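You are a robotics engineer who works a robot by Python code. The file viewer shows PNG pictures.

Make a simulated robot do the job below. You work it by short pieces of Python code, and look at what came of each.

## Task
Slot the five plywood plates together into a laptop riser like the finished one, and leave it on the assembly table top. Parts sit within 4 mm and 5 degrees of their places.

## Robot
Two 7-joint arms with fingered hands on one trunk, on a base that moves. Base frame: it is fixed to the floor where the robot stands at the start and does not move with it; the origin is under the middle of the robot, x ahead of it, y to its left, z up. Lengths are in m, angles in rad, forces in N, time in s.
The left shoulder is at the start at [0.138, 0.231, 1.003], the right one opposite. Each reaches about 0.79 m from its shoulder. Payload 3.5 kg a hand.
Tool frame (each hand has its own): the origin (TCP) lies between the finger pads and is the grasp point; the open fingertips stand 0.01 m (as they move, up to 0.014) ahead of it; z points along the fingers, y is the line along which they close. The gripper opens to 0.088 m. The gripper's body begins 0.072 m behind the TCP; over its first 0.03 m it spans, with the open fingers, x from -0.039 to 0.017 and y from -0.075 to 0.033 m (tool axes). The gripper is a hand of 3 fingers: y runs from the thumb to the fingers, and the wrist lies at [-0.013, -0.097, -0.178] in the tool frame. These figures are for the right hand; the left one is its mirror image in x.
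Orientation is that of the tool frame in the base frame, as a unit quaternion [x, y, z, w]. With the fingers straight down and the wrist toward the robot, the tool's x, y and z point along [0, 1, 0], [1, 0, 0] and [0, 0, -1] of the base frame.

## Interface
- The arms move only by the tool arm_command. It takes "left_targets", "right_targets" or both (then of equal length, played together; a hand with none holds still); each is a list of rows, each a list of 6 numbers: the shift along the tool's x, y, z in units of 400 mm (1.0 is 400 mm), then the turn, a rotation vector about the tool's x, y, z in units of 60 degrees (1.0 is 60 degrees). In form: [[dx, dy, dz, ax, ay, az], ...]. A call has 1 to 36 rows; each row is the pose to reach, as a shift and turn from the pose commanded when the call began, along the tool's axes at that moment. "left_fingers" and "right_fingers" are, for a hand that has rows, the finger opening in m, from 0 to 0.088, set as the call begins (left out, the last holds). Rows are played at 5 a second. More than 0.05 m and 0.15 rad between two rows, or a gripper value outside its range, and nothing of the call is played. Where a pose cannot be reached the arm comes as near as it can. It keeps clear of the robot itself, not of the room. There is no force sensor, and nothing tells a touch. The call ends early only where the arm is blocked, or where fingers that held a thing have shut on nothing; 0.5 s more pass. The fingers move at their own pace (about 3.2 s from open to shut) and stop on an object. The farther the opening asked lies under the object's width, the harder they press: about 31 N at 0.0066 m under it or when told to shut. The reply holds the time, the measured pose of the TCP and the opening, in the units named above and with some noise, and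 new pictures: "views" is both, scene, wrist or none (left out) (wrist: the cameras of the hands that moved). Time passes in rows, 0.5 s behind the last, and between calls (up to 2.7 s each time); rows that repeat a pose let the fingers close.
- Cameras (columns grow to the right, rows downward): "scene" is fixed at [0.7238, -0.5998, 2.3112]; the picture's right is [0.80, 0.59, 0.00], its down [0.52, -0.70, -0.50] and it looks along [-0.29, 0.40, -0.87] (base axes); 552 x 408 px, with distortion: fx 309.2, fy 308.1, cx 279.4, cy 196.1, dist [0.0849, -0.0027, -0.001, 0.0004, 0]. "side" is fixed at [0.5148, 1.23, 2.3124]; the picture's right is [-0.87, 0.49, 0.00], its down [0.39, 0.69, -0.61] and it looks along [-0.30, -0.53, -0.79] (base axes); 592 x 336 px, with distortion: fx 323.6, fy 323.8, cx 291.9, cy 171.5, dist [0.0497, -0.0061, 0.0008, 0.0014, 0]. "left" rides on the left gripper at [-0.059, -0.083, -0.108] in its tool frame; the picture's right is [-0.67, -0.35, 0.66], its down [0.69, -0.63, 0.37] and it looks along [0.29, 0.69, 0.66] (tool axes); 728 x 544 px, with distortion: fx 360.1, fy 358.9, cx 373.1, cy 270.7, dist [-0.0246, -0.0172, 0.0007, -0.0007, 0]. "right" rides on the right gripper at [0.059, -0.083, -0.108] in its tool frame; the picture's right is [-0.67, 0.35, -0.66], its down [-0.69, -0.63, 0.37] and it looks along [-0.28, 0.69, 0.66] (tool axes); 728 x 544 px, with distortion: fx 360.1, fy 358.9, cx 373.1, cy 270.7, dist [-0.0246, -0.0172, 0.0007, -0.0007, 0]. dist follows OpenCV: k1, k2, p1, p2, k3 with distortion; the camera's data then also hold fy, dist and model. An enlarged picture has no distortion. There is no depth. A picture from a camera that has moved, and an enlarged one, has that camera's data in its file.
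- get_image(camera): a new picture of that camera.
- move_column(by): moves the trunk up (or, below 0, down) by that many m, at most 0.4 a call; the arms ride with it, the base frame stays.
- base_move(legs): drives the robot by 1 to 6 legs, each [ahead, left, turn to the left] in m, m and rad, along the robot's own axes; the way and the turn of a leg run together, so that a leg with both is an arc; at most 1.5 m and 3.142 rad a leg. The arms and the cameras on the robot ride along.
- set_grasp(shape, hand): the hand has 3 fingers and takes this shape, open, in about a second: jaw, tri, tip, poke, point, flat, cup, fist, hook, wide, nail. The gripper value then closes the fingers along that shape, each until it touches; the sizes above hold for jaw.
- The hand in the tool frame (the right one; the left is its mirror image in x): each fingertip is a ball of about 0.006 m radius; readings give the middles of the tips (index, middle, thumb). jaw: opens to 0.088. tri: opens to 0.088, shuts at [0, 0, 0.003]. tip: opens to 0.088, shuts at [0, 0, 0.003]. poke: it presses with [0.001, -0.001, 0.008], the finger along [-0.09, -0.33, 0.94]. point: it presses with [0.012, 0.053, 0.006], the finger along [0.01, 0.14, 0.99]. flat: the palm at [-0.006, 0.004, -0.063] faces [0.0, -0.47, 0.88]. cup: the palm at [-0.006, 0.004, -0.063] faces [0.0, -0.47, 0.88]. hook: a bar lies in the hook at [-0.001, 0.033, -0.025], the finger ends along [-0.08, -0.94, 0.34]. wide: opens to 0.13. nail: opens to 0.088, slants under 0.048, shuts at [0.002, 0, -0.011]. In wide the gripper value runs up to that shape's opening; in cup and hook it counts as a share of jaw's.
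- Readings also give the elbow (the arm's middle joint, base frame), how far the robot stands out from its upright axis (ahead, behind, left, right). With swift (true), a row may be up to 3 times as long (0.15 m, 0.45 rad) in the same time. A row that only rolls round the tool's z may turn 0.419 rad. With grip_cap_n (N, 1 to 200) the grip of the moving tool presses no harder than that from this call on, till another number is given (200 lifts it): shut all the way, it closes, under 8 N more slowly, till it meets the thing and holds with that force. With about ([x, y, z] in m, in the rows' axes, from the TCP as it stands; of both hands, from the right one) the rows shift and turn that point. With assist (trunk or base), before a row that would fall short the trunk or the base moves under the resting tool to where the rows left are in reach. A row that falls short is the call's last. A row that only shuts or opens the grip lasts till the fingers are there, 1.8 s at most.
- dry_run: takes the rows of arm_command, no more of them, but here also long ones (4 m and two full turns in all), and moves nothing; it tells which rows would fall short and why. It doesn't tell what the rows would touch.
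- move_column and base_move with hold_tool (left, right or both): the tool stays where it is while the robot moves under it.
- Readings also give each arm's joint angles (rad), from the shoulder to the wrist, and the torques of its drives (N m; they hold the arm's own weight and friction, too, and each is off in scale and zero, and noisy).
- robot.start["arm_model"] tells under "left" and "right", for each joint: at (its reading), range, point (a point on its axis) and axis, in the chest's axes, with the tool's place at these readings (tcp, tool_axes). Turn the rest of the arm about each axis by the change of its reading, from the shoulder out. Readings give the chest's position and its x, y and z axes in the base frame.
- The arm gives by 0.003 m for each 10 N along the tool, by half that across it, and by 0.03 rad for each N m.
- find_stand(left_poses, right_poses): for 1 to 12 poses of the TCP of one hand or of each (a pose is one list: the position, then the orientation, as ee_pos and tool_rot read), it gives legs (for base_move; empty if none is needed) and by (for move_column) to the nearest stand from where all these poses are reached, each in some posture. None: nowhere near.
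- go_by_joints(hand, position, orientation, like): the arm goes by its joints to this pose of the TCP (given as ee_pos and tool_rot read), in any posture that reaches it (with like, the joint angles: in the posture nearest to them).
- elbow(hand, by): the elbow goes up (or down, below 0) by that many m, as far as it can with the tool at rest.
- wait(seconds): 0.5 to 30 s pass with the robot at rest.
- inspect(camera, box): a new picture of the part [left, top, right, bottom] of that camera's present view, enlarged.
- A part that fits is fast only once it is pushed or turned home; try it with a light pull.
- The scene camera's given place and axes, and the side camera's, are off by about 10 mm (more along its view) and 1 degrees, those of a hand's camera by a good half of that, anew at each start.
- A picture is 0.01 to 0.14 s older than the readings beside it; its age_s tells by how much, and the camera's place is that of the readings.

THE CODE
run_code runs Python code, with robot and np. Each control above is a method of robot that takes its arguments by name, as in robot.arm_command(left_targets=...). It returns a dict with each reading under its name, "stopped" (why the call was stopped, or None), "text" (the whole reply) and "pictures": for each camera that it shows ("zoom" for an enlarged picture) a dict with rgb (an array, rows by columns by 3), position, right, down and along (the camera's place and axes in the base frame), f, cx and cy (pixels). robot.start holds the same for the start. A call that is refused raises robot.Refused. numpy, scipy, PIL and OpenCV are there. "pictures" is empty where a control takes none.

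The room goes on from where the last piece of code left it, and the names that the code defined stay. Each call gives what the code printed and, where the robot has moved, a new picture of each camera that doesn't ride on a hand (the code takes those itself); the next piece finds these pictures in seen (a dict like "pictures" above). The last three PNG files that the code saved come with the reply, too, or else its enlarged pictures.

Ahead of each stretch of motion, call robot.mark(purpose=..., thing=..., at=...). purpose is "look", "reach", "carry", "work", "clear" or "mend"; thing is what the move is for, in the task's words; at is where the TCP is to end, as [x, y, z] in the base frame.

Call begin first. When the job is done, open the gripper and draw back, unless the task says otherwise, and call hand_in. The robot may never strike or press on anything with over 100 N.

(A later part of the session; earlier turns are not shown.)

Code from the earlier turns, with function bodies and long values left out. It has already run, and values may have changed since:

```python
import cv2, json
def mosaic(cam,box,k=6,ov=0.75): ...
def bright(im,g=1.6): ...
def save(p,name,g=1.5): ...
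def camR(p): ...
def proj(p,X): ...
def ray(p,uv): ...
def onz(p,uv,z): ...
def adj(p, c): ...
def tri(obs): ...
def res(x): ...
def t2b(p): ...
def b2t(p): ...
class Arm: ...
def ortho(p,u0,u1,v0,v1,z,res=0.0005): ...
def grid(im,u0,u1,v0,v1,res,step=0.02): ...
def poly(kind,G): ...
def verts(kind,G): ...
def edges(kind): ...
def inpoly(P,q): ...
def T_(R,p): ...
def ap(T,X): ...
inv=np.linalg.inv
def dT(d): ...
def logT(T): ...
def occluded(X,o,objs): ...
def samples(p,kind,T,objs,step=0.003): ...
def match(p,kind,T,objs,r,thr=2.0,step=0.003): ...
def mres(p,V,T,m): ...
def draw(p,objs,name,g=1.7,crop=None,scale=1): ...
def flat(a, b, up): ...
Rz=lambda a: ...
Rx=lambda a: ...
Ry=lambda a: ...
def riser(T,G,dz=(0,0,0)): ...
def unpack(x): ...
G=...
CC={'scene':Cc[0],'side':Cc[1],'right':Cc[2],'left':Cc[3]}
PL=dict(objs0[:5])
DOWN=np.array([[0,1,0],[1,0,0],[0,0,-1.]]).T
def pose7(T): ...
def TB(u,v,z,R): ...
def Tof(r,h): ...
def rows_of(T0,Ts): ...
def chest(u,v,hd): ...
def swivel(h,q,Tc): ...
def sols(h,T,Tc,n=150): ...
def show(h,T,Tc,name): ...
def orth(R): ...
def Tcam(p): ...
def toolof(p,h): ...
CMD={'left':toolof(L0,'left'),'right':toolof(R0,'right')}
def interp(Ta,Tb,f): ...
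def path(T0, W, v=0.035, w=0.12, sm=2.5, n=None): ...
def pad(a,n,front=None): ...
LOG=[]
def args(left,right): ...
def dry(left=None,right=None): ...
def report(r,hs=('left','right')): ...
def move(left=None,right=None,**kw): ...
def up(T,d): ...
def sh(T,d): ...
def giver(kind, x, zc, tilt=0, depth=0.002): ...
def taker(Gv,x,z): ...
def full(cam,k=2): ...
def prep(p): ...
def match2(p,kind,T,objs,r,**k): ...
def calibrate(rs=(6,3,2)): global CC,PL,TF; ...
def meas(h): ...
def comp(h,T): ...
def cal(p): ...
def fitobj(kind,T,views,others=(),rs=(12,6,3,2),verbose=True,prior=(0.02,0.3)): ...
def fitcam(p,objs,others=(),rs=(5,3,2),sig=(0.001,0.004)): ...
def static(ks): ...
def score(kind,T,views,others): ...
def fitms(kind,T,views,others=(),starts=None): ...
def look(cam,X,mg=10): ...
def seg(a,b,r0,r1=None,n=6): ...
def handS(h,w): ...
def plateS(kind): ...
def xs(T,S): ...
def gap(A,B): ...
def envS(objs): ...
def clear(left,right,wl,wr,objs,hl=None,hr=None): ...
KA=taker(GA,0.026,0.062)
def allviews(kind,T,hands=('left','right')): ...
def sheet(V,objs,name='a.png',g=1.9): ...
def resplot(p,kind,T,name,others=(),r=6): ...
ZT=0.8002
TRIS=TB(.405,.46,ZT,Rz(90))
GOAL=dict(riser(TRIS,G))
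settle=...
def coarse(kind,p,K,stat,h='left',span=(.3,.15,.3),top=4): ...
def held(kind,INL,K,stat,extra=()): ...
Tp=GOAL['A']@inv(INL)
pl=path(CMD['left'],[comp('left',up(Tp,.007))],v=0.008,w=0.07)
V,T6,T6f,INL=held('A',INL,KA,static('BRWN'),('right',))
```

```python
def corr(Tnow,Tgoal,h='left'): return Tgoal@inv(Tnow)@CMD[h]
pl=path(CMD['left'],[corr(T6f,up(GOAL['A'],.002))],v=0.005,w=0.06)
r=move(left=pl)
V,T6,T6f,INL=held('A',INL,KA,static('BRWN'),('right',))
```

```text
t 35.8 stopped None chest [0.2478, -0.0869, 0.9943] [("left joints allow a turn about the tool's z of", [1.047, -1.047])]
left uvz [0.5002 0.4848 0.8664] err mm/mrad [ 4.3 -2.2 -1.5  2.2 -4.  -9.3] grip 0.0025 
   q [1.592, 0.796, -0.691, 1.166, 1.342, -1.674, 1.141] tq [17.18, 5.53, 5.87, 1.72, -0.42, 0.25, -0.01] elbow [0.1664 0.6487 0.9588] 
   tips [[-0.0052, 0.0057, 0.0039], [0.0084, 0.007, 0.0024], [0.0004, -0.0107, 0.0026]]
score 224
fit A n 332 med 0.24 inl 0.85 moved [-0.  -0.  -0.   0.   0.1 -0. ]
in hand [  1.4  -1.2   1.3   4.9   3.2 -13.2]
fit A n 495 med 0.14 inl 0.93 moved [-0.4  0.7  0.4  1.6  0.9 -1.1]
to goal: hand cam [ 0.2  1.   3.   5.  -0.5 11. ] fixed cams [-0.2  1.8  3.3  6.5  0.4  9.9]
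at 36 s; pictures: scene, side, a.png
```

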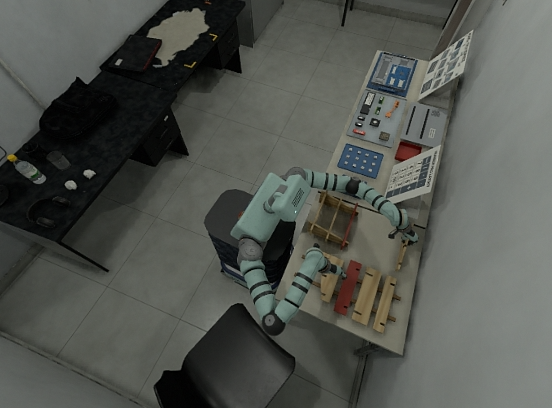

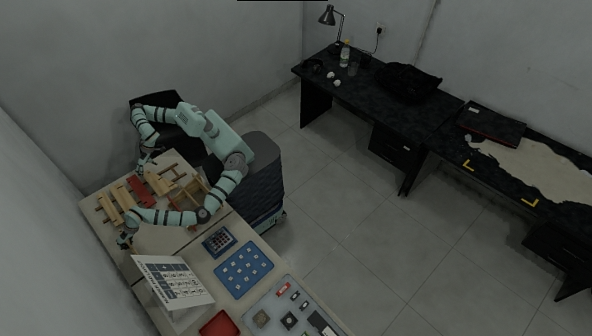

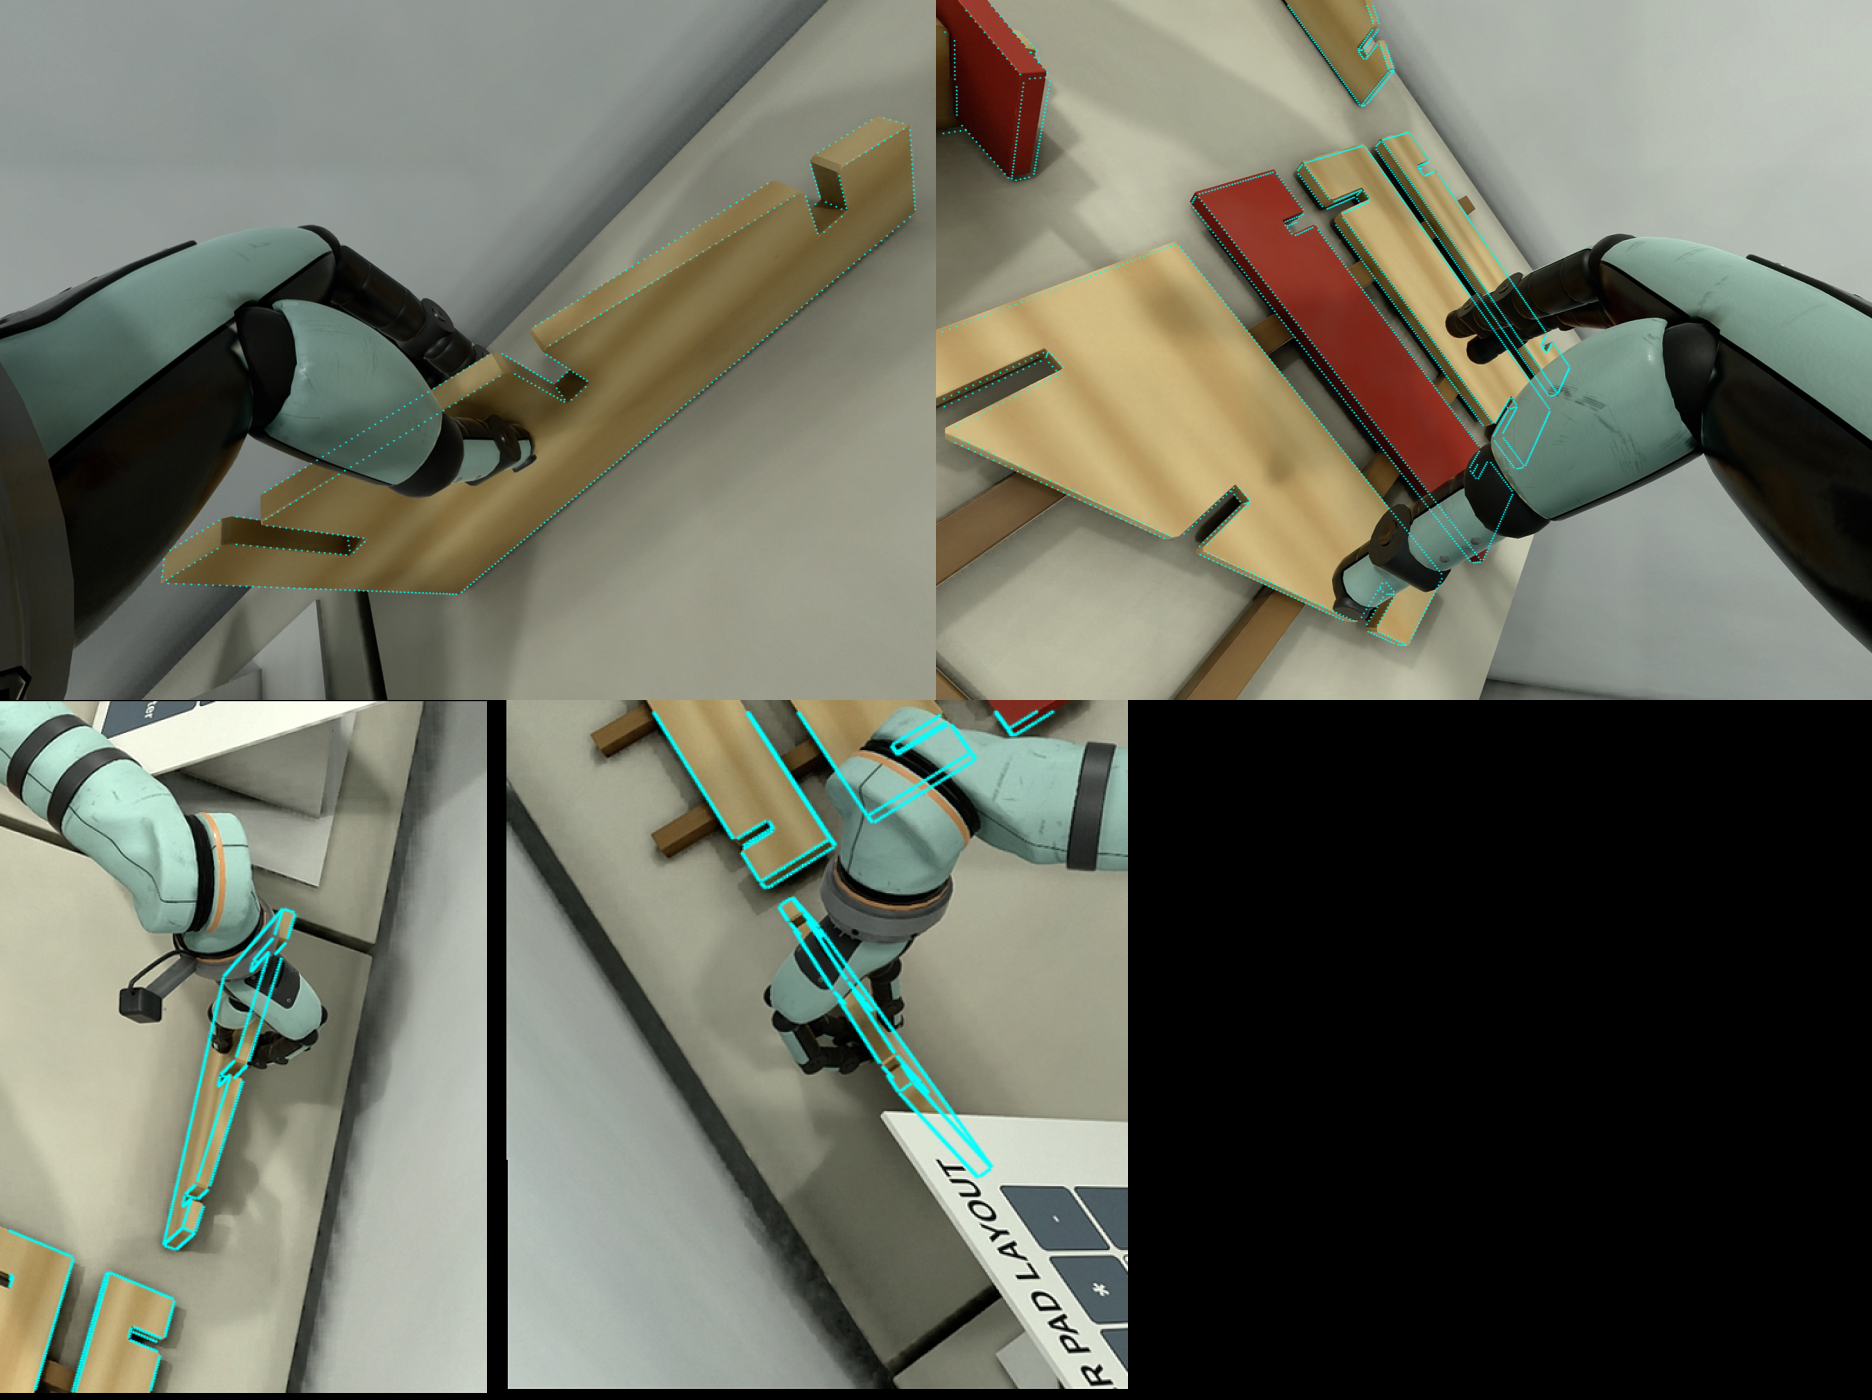

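```python
pl=path(CMD['left'],[up(CMD['left'],-.004)],v=0.002,sm=1.5)
r=move(left=pl)
V,T6,T6f,INL=held('A',INL,KA,static('BRWN'),('right',))
```

```text
t 36.9 stopped None chest [0.2474, -0.087, 0.9944] [("left joints allow a turn about the tool's z of", [1.047, -1.047])]
left uvz [0.502  0.4837 0.8629] err mm/mrad [ 3.2 -0.4 -1.9  1.2 -3.5 -9.1] grip 0.0024 
   q [1.587, 0.794, -0.693, 1.166, 1.335, -1.665, 1.14] tq [16.54, 4.85, 5.17, 1.38, -0.18, 0.13, -0.03] elbow [0.1678 0.6436 0.9572] 
   tips [[-0.0052, 0.0057, 0.0039], [0.0084, 0.007, 0.0024], [0.0004, -0.0107, 0.0026]]
score 182
fit A n 335 med 0.3 inl 0.84 moved [-0. -0. -0. -0. -0.  0.]
in hand [  1.4  -1.2   1.    1.9   3.4 -12.7]
fit A n 476 med 0.22 inl 0.82 moved [  1.6  -0.8   0.9 -38.4  -2.1 -14.7]
to goal: hand cam [-0.8 -1.  -0.4  1.  -1.3 10.3] fixed cams [  0.8  -1.8   0.5 -37.4  -3.6  -4.3]
at 37 s; pictures: scene, side, a.png
```

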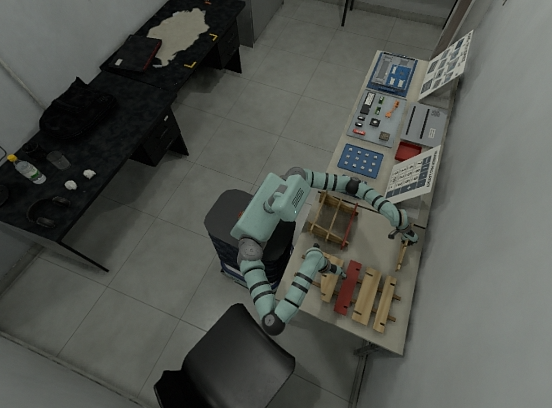

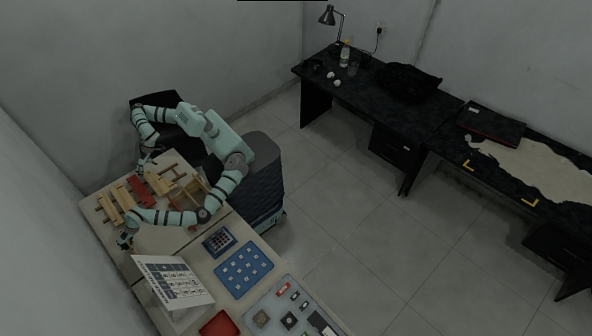

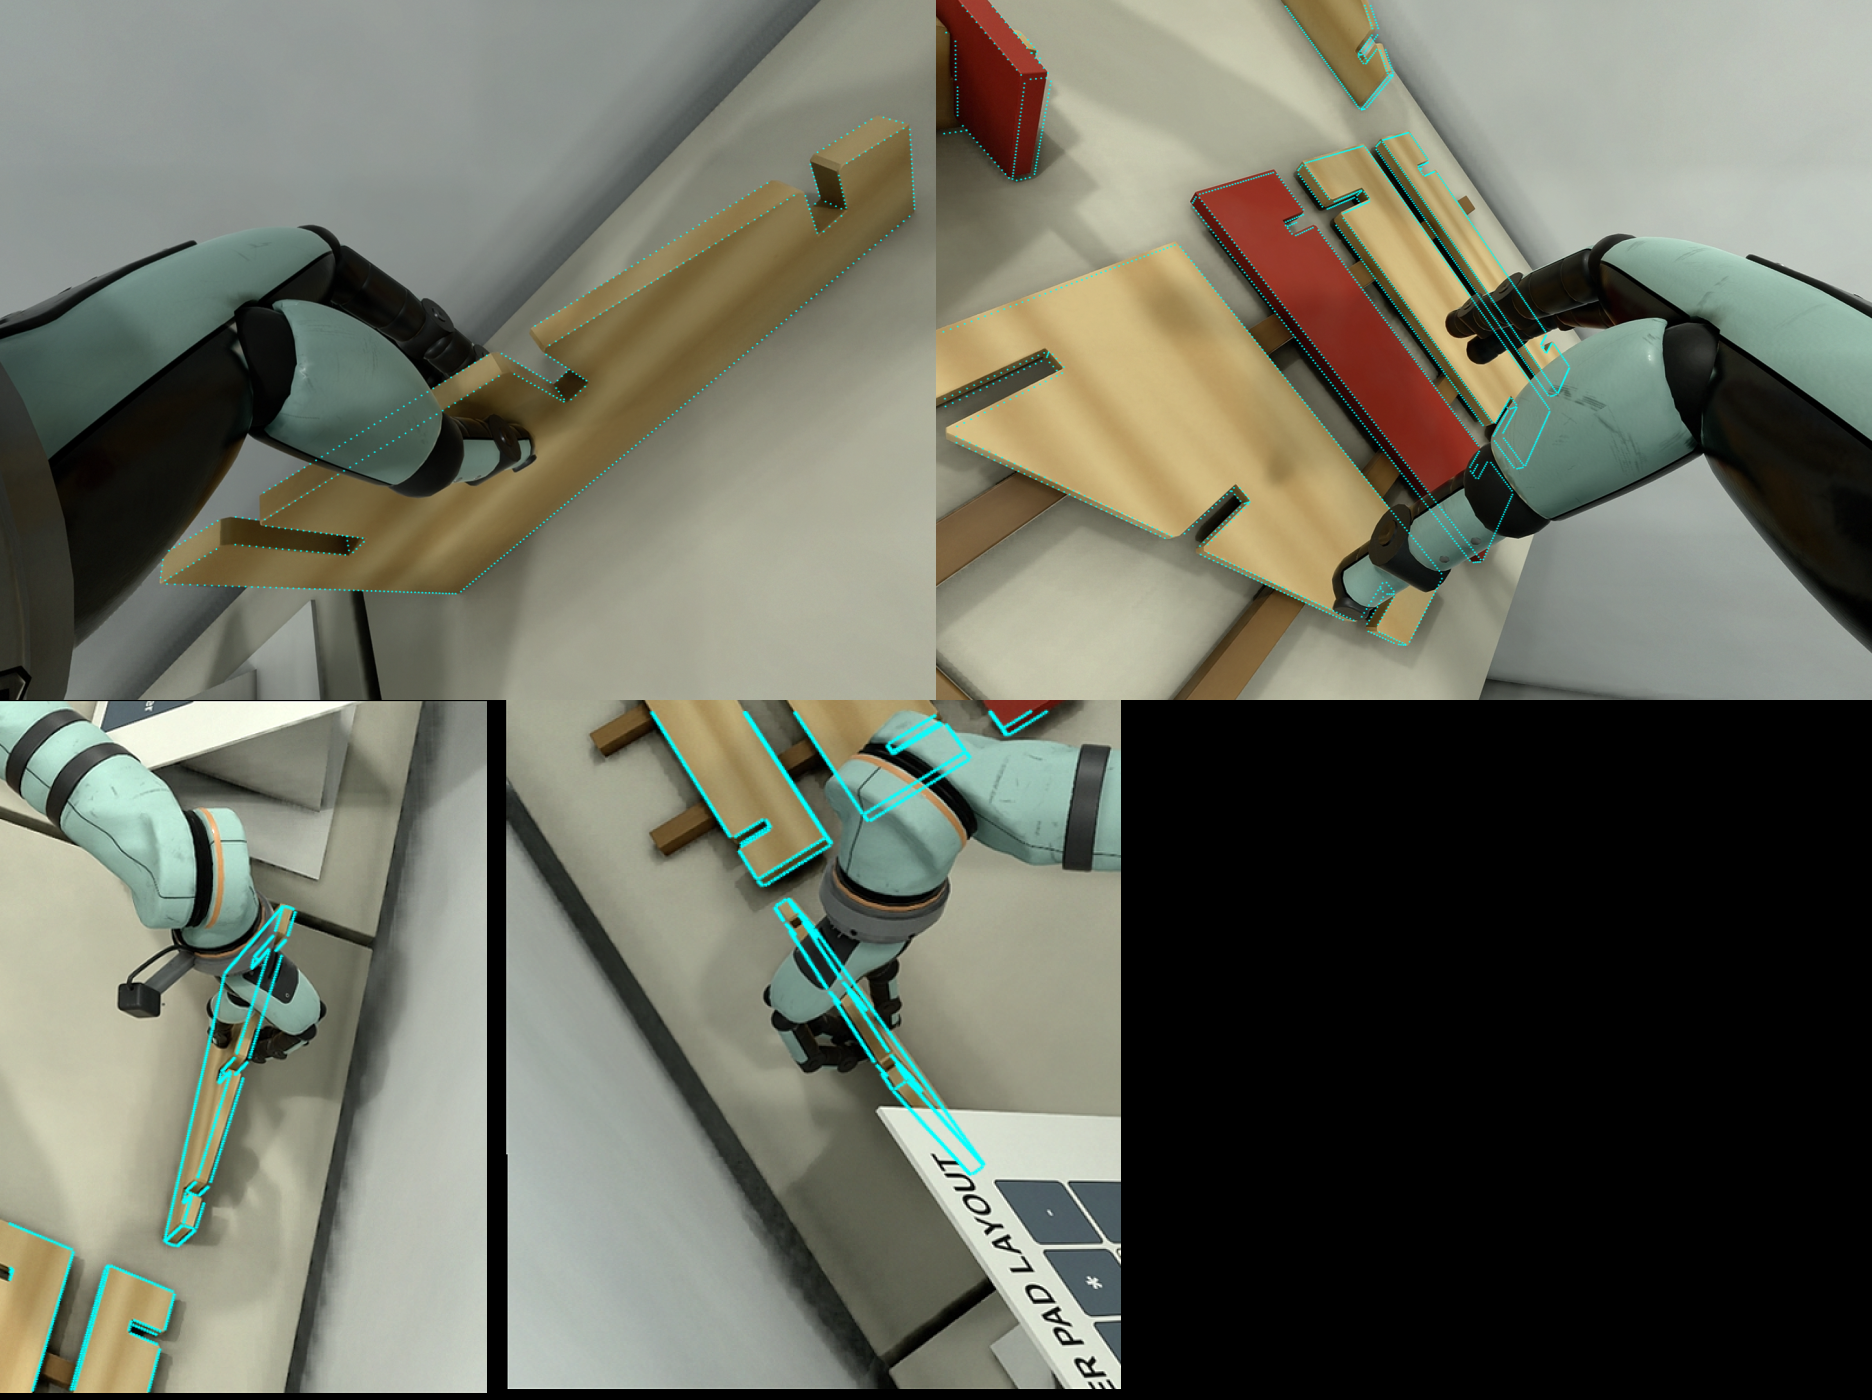

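```python
def fixedfit(kind,T,views,stat):
    best=None
    for d in [(0,0,0),(0,.0012,0),(0,-.0012,0),(0,.0024,0),(0,-.0024,0),(.0015,0,0),(-.0015,0,0),(0,0,.0015),(0,0,-.0015)]:
        T1=fitobj(kind,sh(T,d),views,stat,rs=(3,2),prior=(.003,.0002),verbose=False);sc=score(kind,T1,views,stat)
        if best is None or sc>best[0]: best=(sc,T1)
    return fitobj(kind,best[1],views,stat,rs=(2,1.5),prior=(.002,.001))
def held(kind,INL,K,stat,extra=(),wide=False):
    settle();p=prep(full('left'))
    T=coarse(kind,p,K,stat) if wide else fitms(kind,toolof(p,'left')@INL,[p],stat)
    I=inv(toolof(p,'left'))@T;V=[p]+allviews(kind,T,tuple(extra))
    print('in hand',np.round(logT(I@K)*1000,1))
    Tf=fixedfit(kind,T,V[-2:],stat)
    print('to goal: hand cam',np.round(logT(inv(GOAL[kind])@T)*1000,1),'fixed cams',np.round(logT(inv(GOAL[kind])@Tf)*1000,1))
    sheet(V,[(kind,T)]+stat);return V,T,Tf,I
V,T6,T6f,INL=held('A',INL,KA,static('BRWN'))
z=robot.inspect(camera='right',box=[260,30,381,121])['pictures']['zoom'];save(z,'b.png',2)
save(V[0],'c.png',2.2)
```

```text
fit A n 335 med 0.3 inl 0.85 moved [ 0.  -0.   0.  -0.1 -0.1 -0. ]
   score 181 from guess [-0.   0.  -0.   0.3  0.2 -0. ]
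in hand [  1.4  -1.2   1.    2.3   3.2 -12.7]
fit A n 495 med 0.15 inl 0.93 moved [-0.   0.   0.   0.7 -0.  -0.3]
to goal: hand cam [-0.8 -0.9 -0.4  1.3 -1.2 10.3] fixed cams [ 0.2  1.2  0.   2.1 -1.2 10. ]
at 37 s; pictures: a.png, b.png, c.png
```

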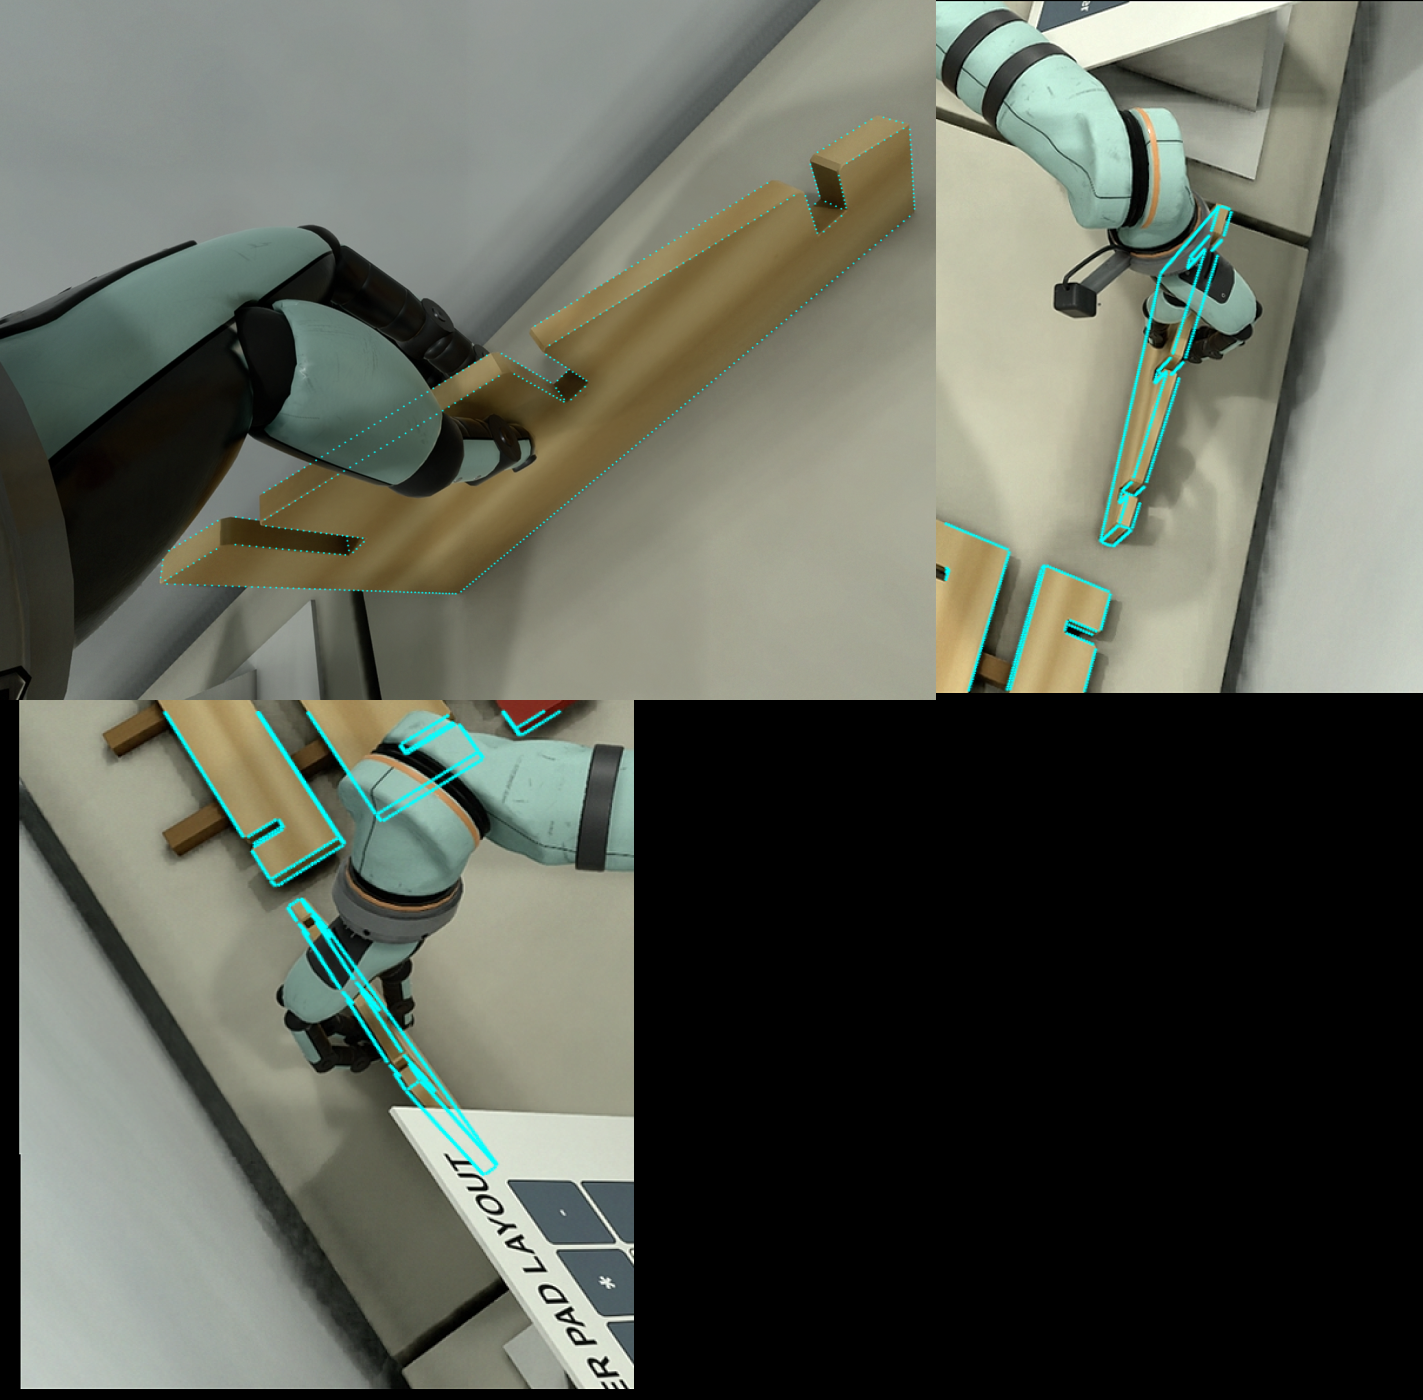

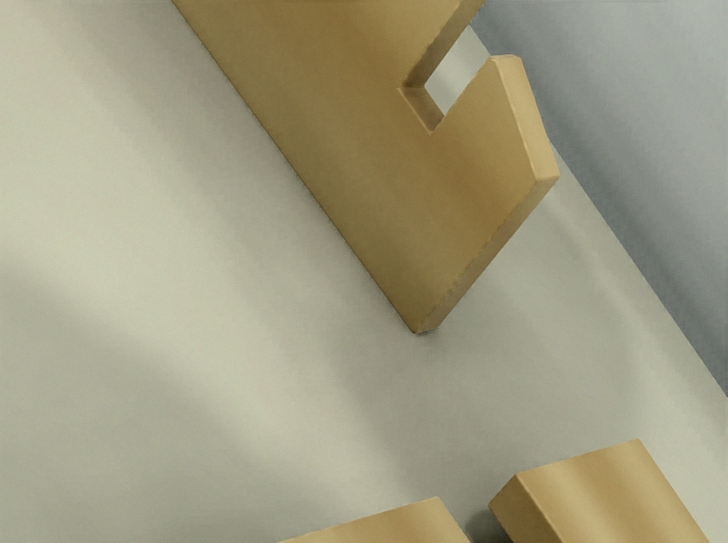

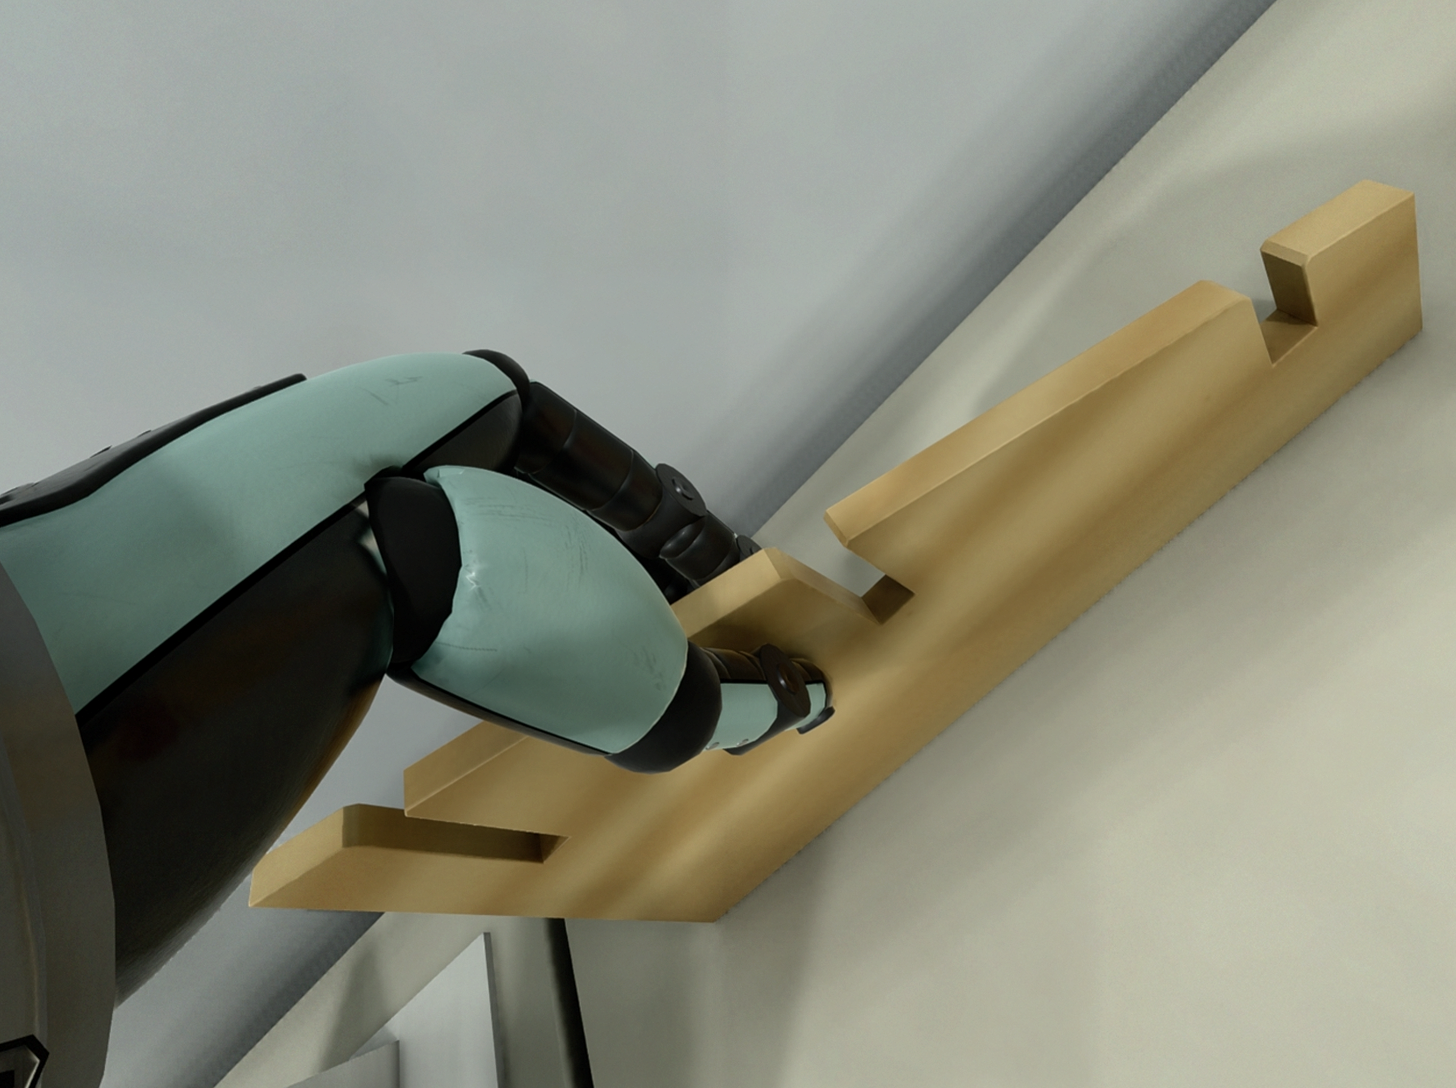

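```python
robot.mark(purpose='clear',thing='first side plate',at=list(map(float,up(CMD['left'],.08)[:3,3])))
r=move(left=[CMD['left']],left_fingers=0.04)
V,T7,T7f,_=held('A',INL,KA,static('BRWN'),('right',))
```

```text
t 39.0 stopped None chest [0.2476, -0.087, 0.9943] [("left joints allow a turn about the tool's z of", [1.047, -1.047])]
left uvz [0.5017 0.4843 0.863 ] err mm/mrad [ 3.8 -0.6 -2.1 -0.4 -4.6 -8.3] grip 0.0389 
   q [1.587, 0.792, -0.695, 1.168, 1.335, -1.667, 1.143] tq [17.05, 5.21, 5.39, 1.89, -0.29, 0.14, 0.01] elbow [0.1697 0.6471 0.9588] 
   tips [[-0.0058, 0.0259, 0.0035], [0.0098, 0.026, 0.0035], [0.0006, -0.0277, 0.0028]]
fit A n 328 med 0.26 inl 0.84 moved [ 0.  -0.   0.  -0.2 -0.1 -0. ]
   score 177 from guess [ 0.8 -0.3  0.3 -2.3 -0.2 -0.2]
in hand [  2.2  -1.1   0.7  -0.    3.4 -12.5]
fit A n 510 med 0.17 inl 0.93 moved [ 0.  -0.  -0.1  0.4  0.2  0.5]
to goal: hand cam [ 0.5 -1.1  0.1 -2.5 -0.2  9.4] fixed cams [-0.   1.2  0.1  0.7  0.   9.9]
at 39 s; pictures: scene, side, a.png
```

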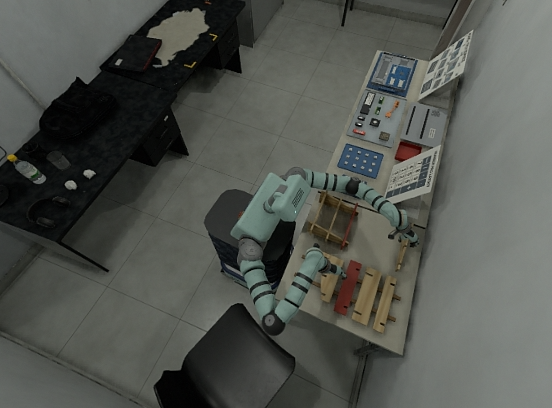

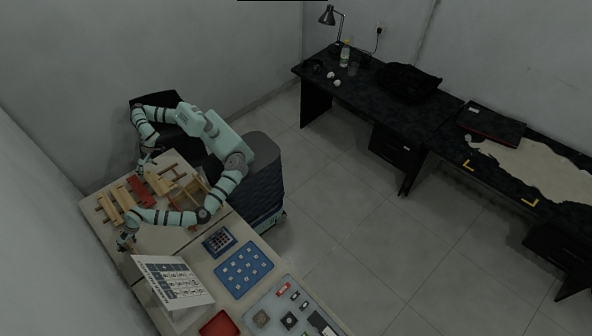

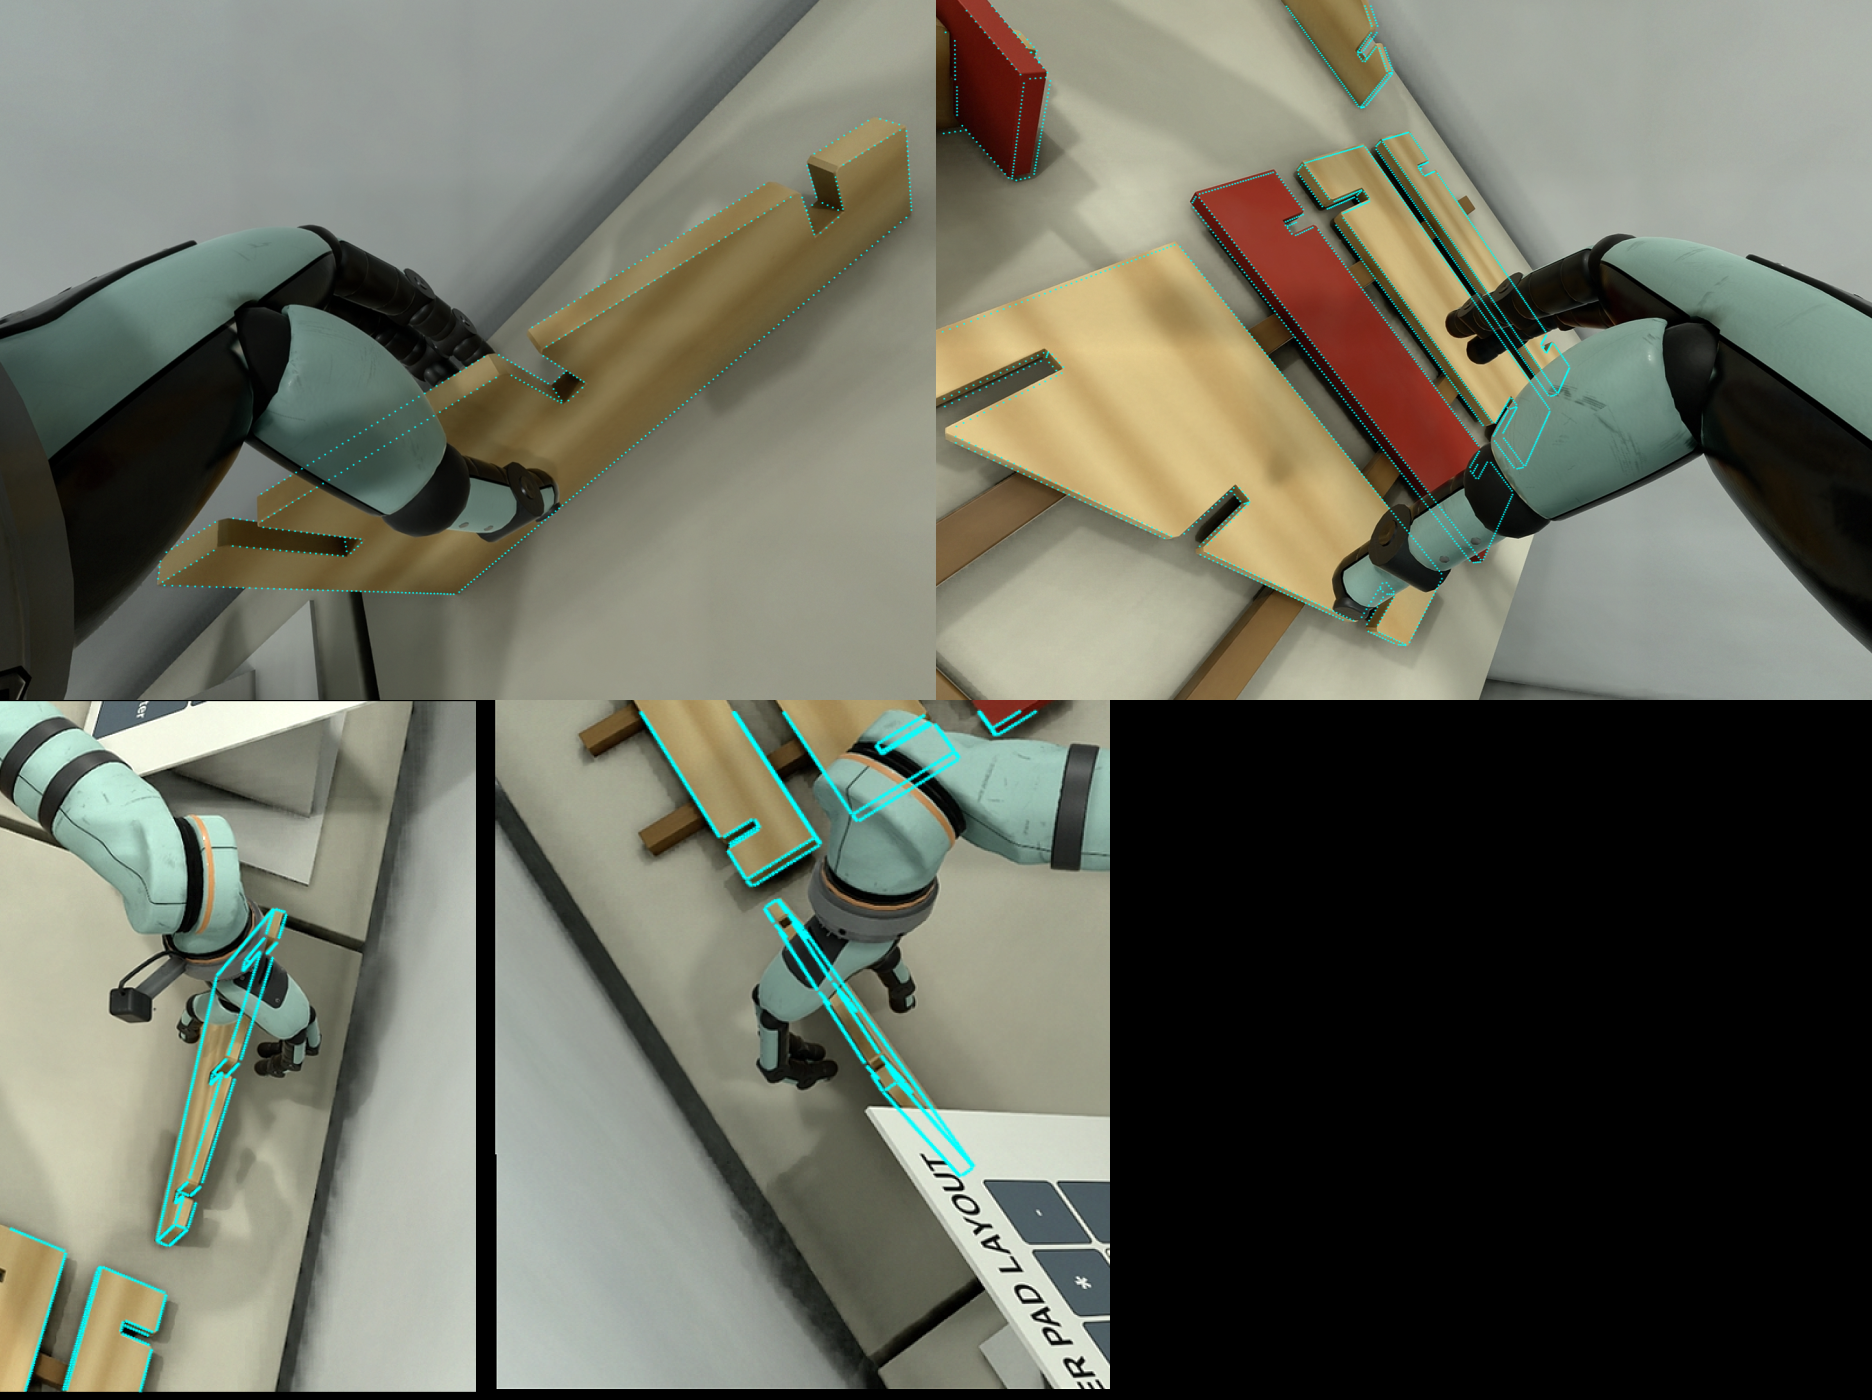

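```python
def upright(T):
    return T_(Rz(np.degrees(np.arctan2(T[1,0],T[0,0]))),[T[0,3],T[1,3],T[2,3]])
PLACED={'A':upright(T7f)}
def stat(ks): return static(ks)+list(PLACED.items())
def truetool(p):
    h=p['cam'];return Tcam(cal(p))@inv(Tcam(adj(p,CC[h])))@toolof(p,h)
pR=V[1];fitcam(pR,stat('BRWN'),rs=(6,3,2),sig=(.003,.01));TRt=truetool(pR);print(logT(inv(CMD['right'])@TRt)*1000)
CMD['right']=TRt
CMD['left']=T7f@inv(T7)@toolof(V[0],'left')
GB=giver('B',-0.013,0.037,5,depth=0.003);KB=taker(GB,0.022,0.062);TgB=sh(PL['B']@GB,[0,-.001,0])
HL=T_(Rz(-80)@DOWN,t2b([.275,.29,.99]));HR=HL@inv(KB)@GB
pl=path(CMD['left'],[(up(CMD['left'],.075),.02),up(HL,.06)]);pr=path(CMD['right'],[up(TgB,.03)],v=0.015)
pr=pad(pr,len(pl),front=CMD['right'])
clear(pl,pr,.04,.084,stat('BRWN'));dry(pl,pr)
p2=path(TgB,[(up(TgB,.05),.02),up(interp(up(TgB,.05),HR,.3),.03),HR])
clear([up(HL,.06)]*len(p2)+[up(HL,.03),HL],p2,.04,.076,stat('RWN'),hr=('B',inv(GB)))
dry([up(CMD['left'],.08)]+[up(HL,.06)]*len(p2)+[HL],[TgB]+p2)
```

```text
cam right n 1258 med 0.14 dv [-0.26  0.91  1.7  -0.17  1.1   1.04]
[-0.7231 -0.9929 -0.6144  0.277  -1.2154  1.2285]
hand-hand [246, 248, 252, 257, 259, 254, 245, 238, 234, 231, 227, 204, 184, 168, 156, 145, 140, 130, 123, 121]
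L-R with loads [246, 248, 252, 257, 259, 254, 245, 238, 234, 231, 227, 204, 184, 168, 156, 145, 140, 130, 123, 121]
L-env [11, 12, 14, 23, 34, 44, 56, 74, 91, 110, 130, 151, 172, 177, 175, 175, 177, 181, 185, 186]
R-env [90, 90, 90, 90, 90, 90, 90, 90, 90, 90, 90, 90, 87, 80, 68, 55, 42, 31, 24, 21]
DRY 20 20 every row is in reach
hand-hand [134, 128, 119, 108, 97, 87, 78, 63, 50, 38, 28, 21, 17, 17, 20, 24, 29, 33, 37, 42, 43, 41, 40, 21, 11]
L-R with loads [134, 128, 119, 108, 97, 87, 78, 63, 50, 38, 28, 21, 17, 7, 0, 4, 8, 15, 20, 24, 25, 25, 26, 14, 11]
L-env [186, 186, 186, 186, 186, 186, 186, 186, 186, 186, 186, 186, 186, 186, 186, 186, 186, 186, 186, 186, 186, 186, 186, 158, 131]
R-env [14, 18, 31, 42, 41, 53, 66, 73, 79, 82, 82, 82, 83, 84, 86, 87, 89, 90, 90, 84, 77, 73, 73, 73, 73]
DRY 25 24 every row is in reach
at 39 s; pictures: scene, side
```

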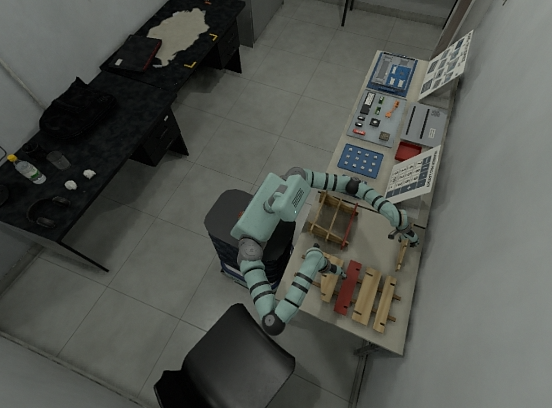

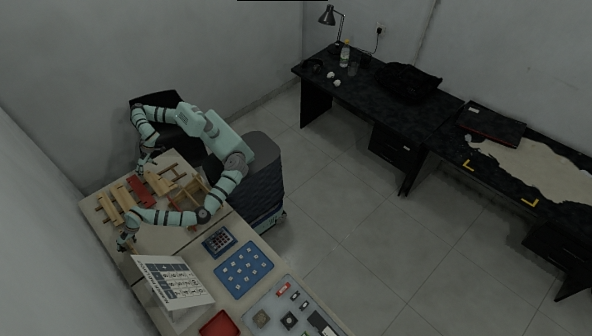

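```python
Lw=interp(up(CMD['left'],.075),up(HL,.06),.55)
pl=path(CMD['left'],[(up(CMD['left'],.075),.02),Lw]);pr=path(CMD['right'],[up(TgB,.03),(TgB,.01)],v=0.015,n=len(pl))
clear(pl,pr,.04,.084,stat('BRWN'))
robot.mark(purpose='reach',thing='second side plate',at=list(map(float,TgB[:3,3])))
r=move(pl,pr,right_fingers=0.084)
settle();p=prep(full('right'));fitcam(p,stat('BRWN'),rs=(8,5,3,2),sig=(.003,.01));e=logT(inv(TgB)@truetool(p));print('true vs target',e*1000)
draw(cal(p),stat('BRWN'),'a.png',2);pass
```

```text
hand-hand [247, 250, 258, 269, 276, 277, 275, 275, 270, 265, 262, 251, 241, 238]
L-R with loads [247, 250, 258, 269, 276, 277, 275, 275, 270, 265, 262, 251, 241, 238]
L-env [11, 12, 14, 23, 33, 44, 55, 72, 89, 108, 127, 146, 159, 163]
R-env [88, 83, 75, 65, 54, 44, 33, 24, 16, 10, 5, 3, 2, 2]
t 42.3 stopped None chest [0.2475, -0.0871, 0.9943] [("left joints allow a turn about the tool's z of", [1.222, -2.269]), ("right joints allow a turn about the tool's z of", [5.76, -0.698])]
left uvz [0.3756 0.3773 0.9978] err mm/mrad [-0.4 -0.4  1.8  2.7  6.2 -0.6] grip 0.0389 
   q [1.742, 0.794, -0.534, 1.415, 1.981, -1.96, 0.705] tq [15.16, 4.73, 5.29, 1.21, -0.18, 0.32, 0.04] elbow [0.173  0.6355 1.0049] 
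   tips [[-0.0058, 0.0259, 0.0035], [0.0098, 0.026, 0.0035], [0.0006, -0.0277, 0.0028]]
right uvz [0.2105 0.1746 0.8205] err mm/mrad [ 0.7 -1.6 -1.1  4.1  1.4 -2. ] grip 0.0814 
   q [1.637, 1.175, -1.15, 2.374, -2.737, 1.782, -2.227] tq [10.51, 3.62, 4.89, 0.15, -0.36, -0.24, 0.04] elbow [ 0.062  -0.1216  1.0032] 
   tips [[0.005, 0.0484, 0.0026], [-0.0091, 0.0495, 0.0038], [-0.0001, -0.0477, 0.002]]
cam right n 793 med 0.21 dv [0.4  0.26 1.74 0.3  1.19 0.11]
true vs target [-0.3374 -0.2853 -0.273   3.0096  0.8186 -1.6584]
at 42 s; pictures: scene, side, a.png
```

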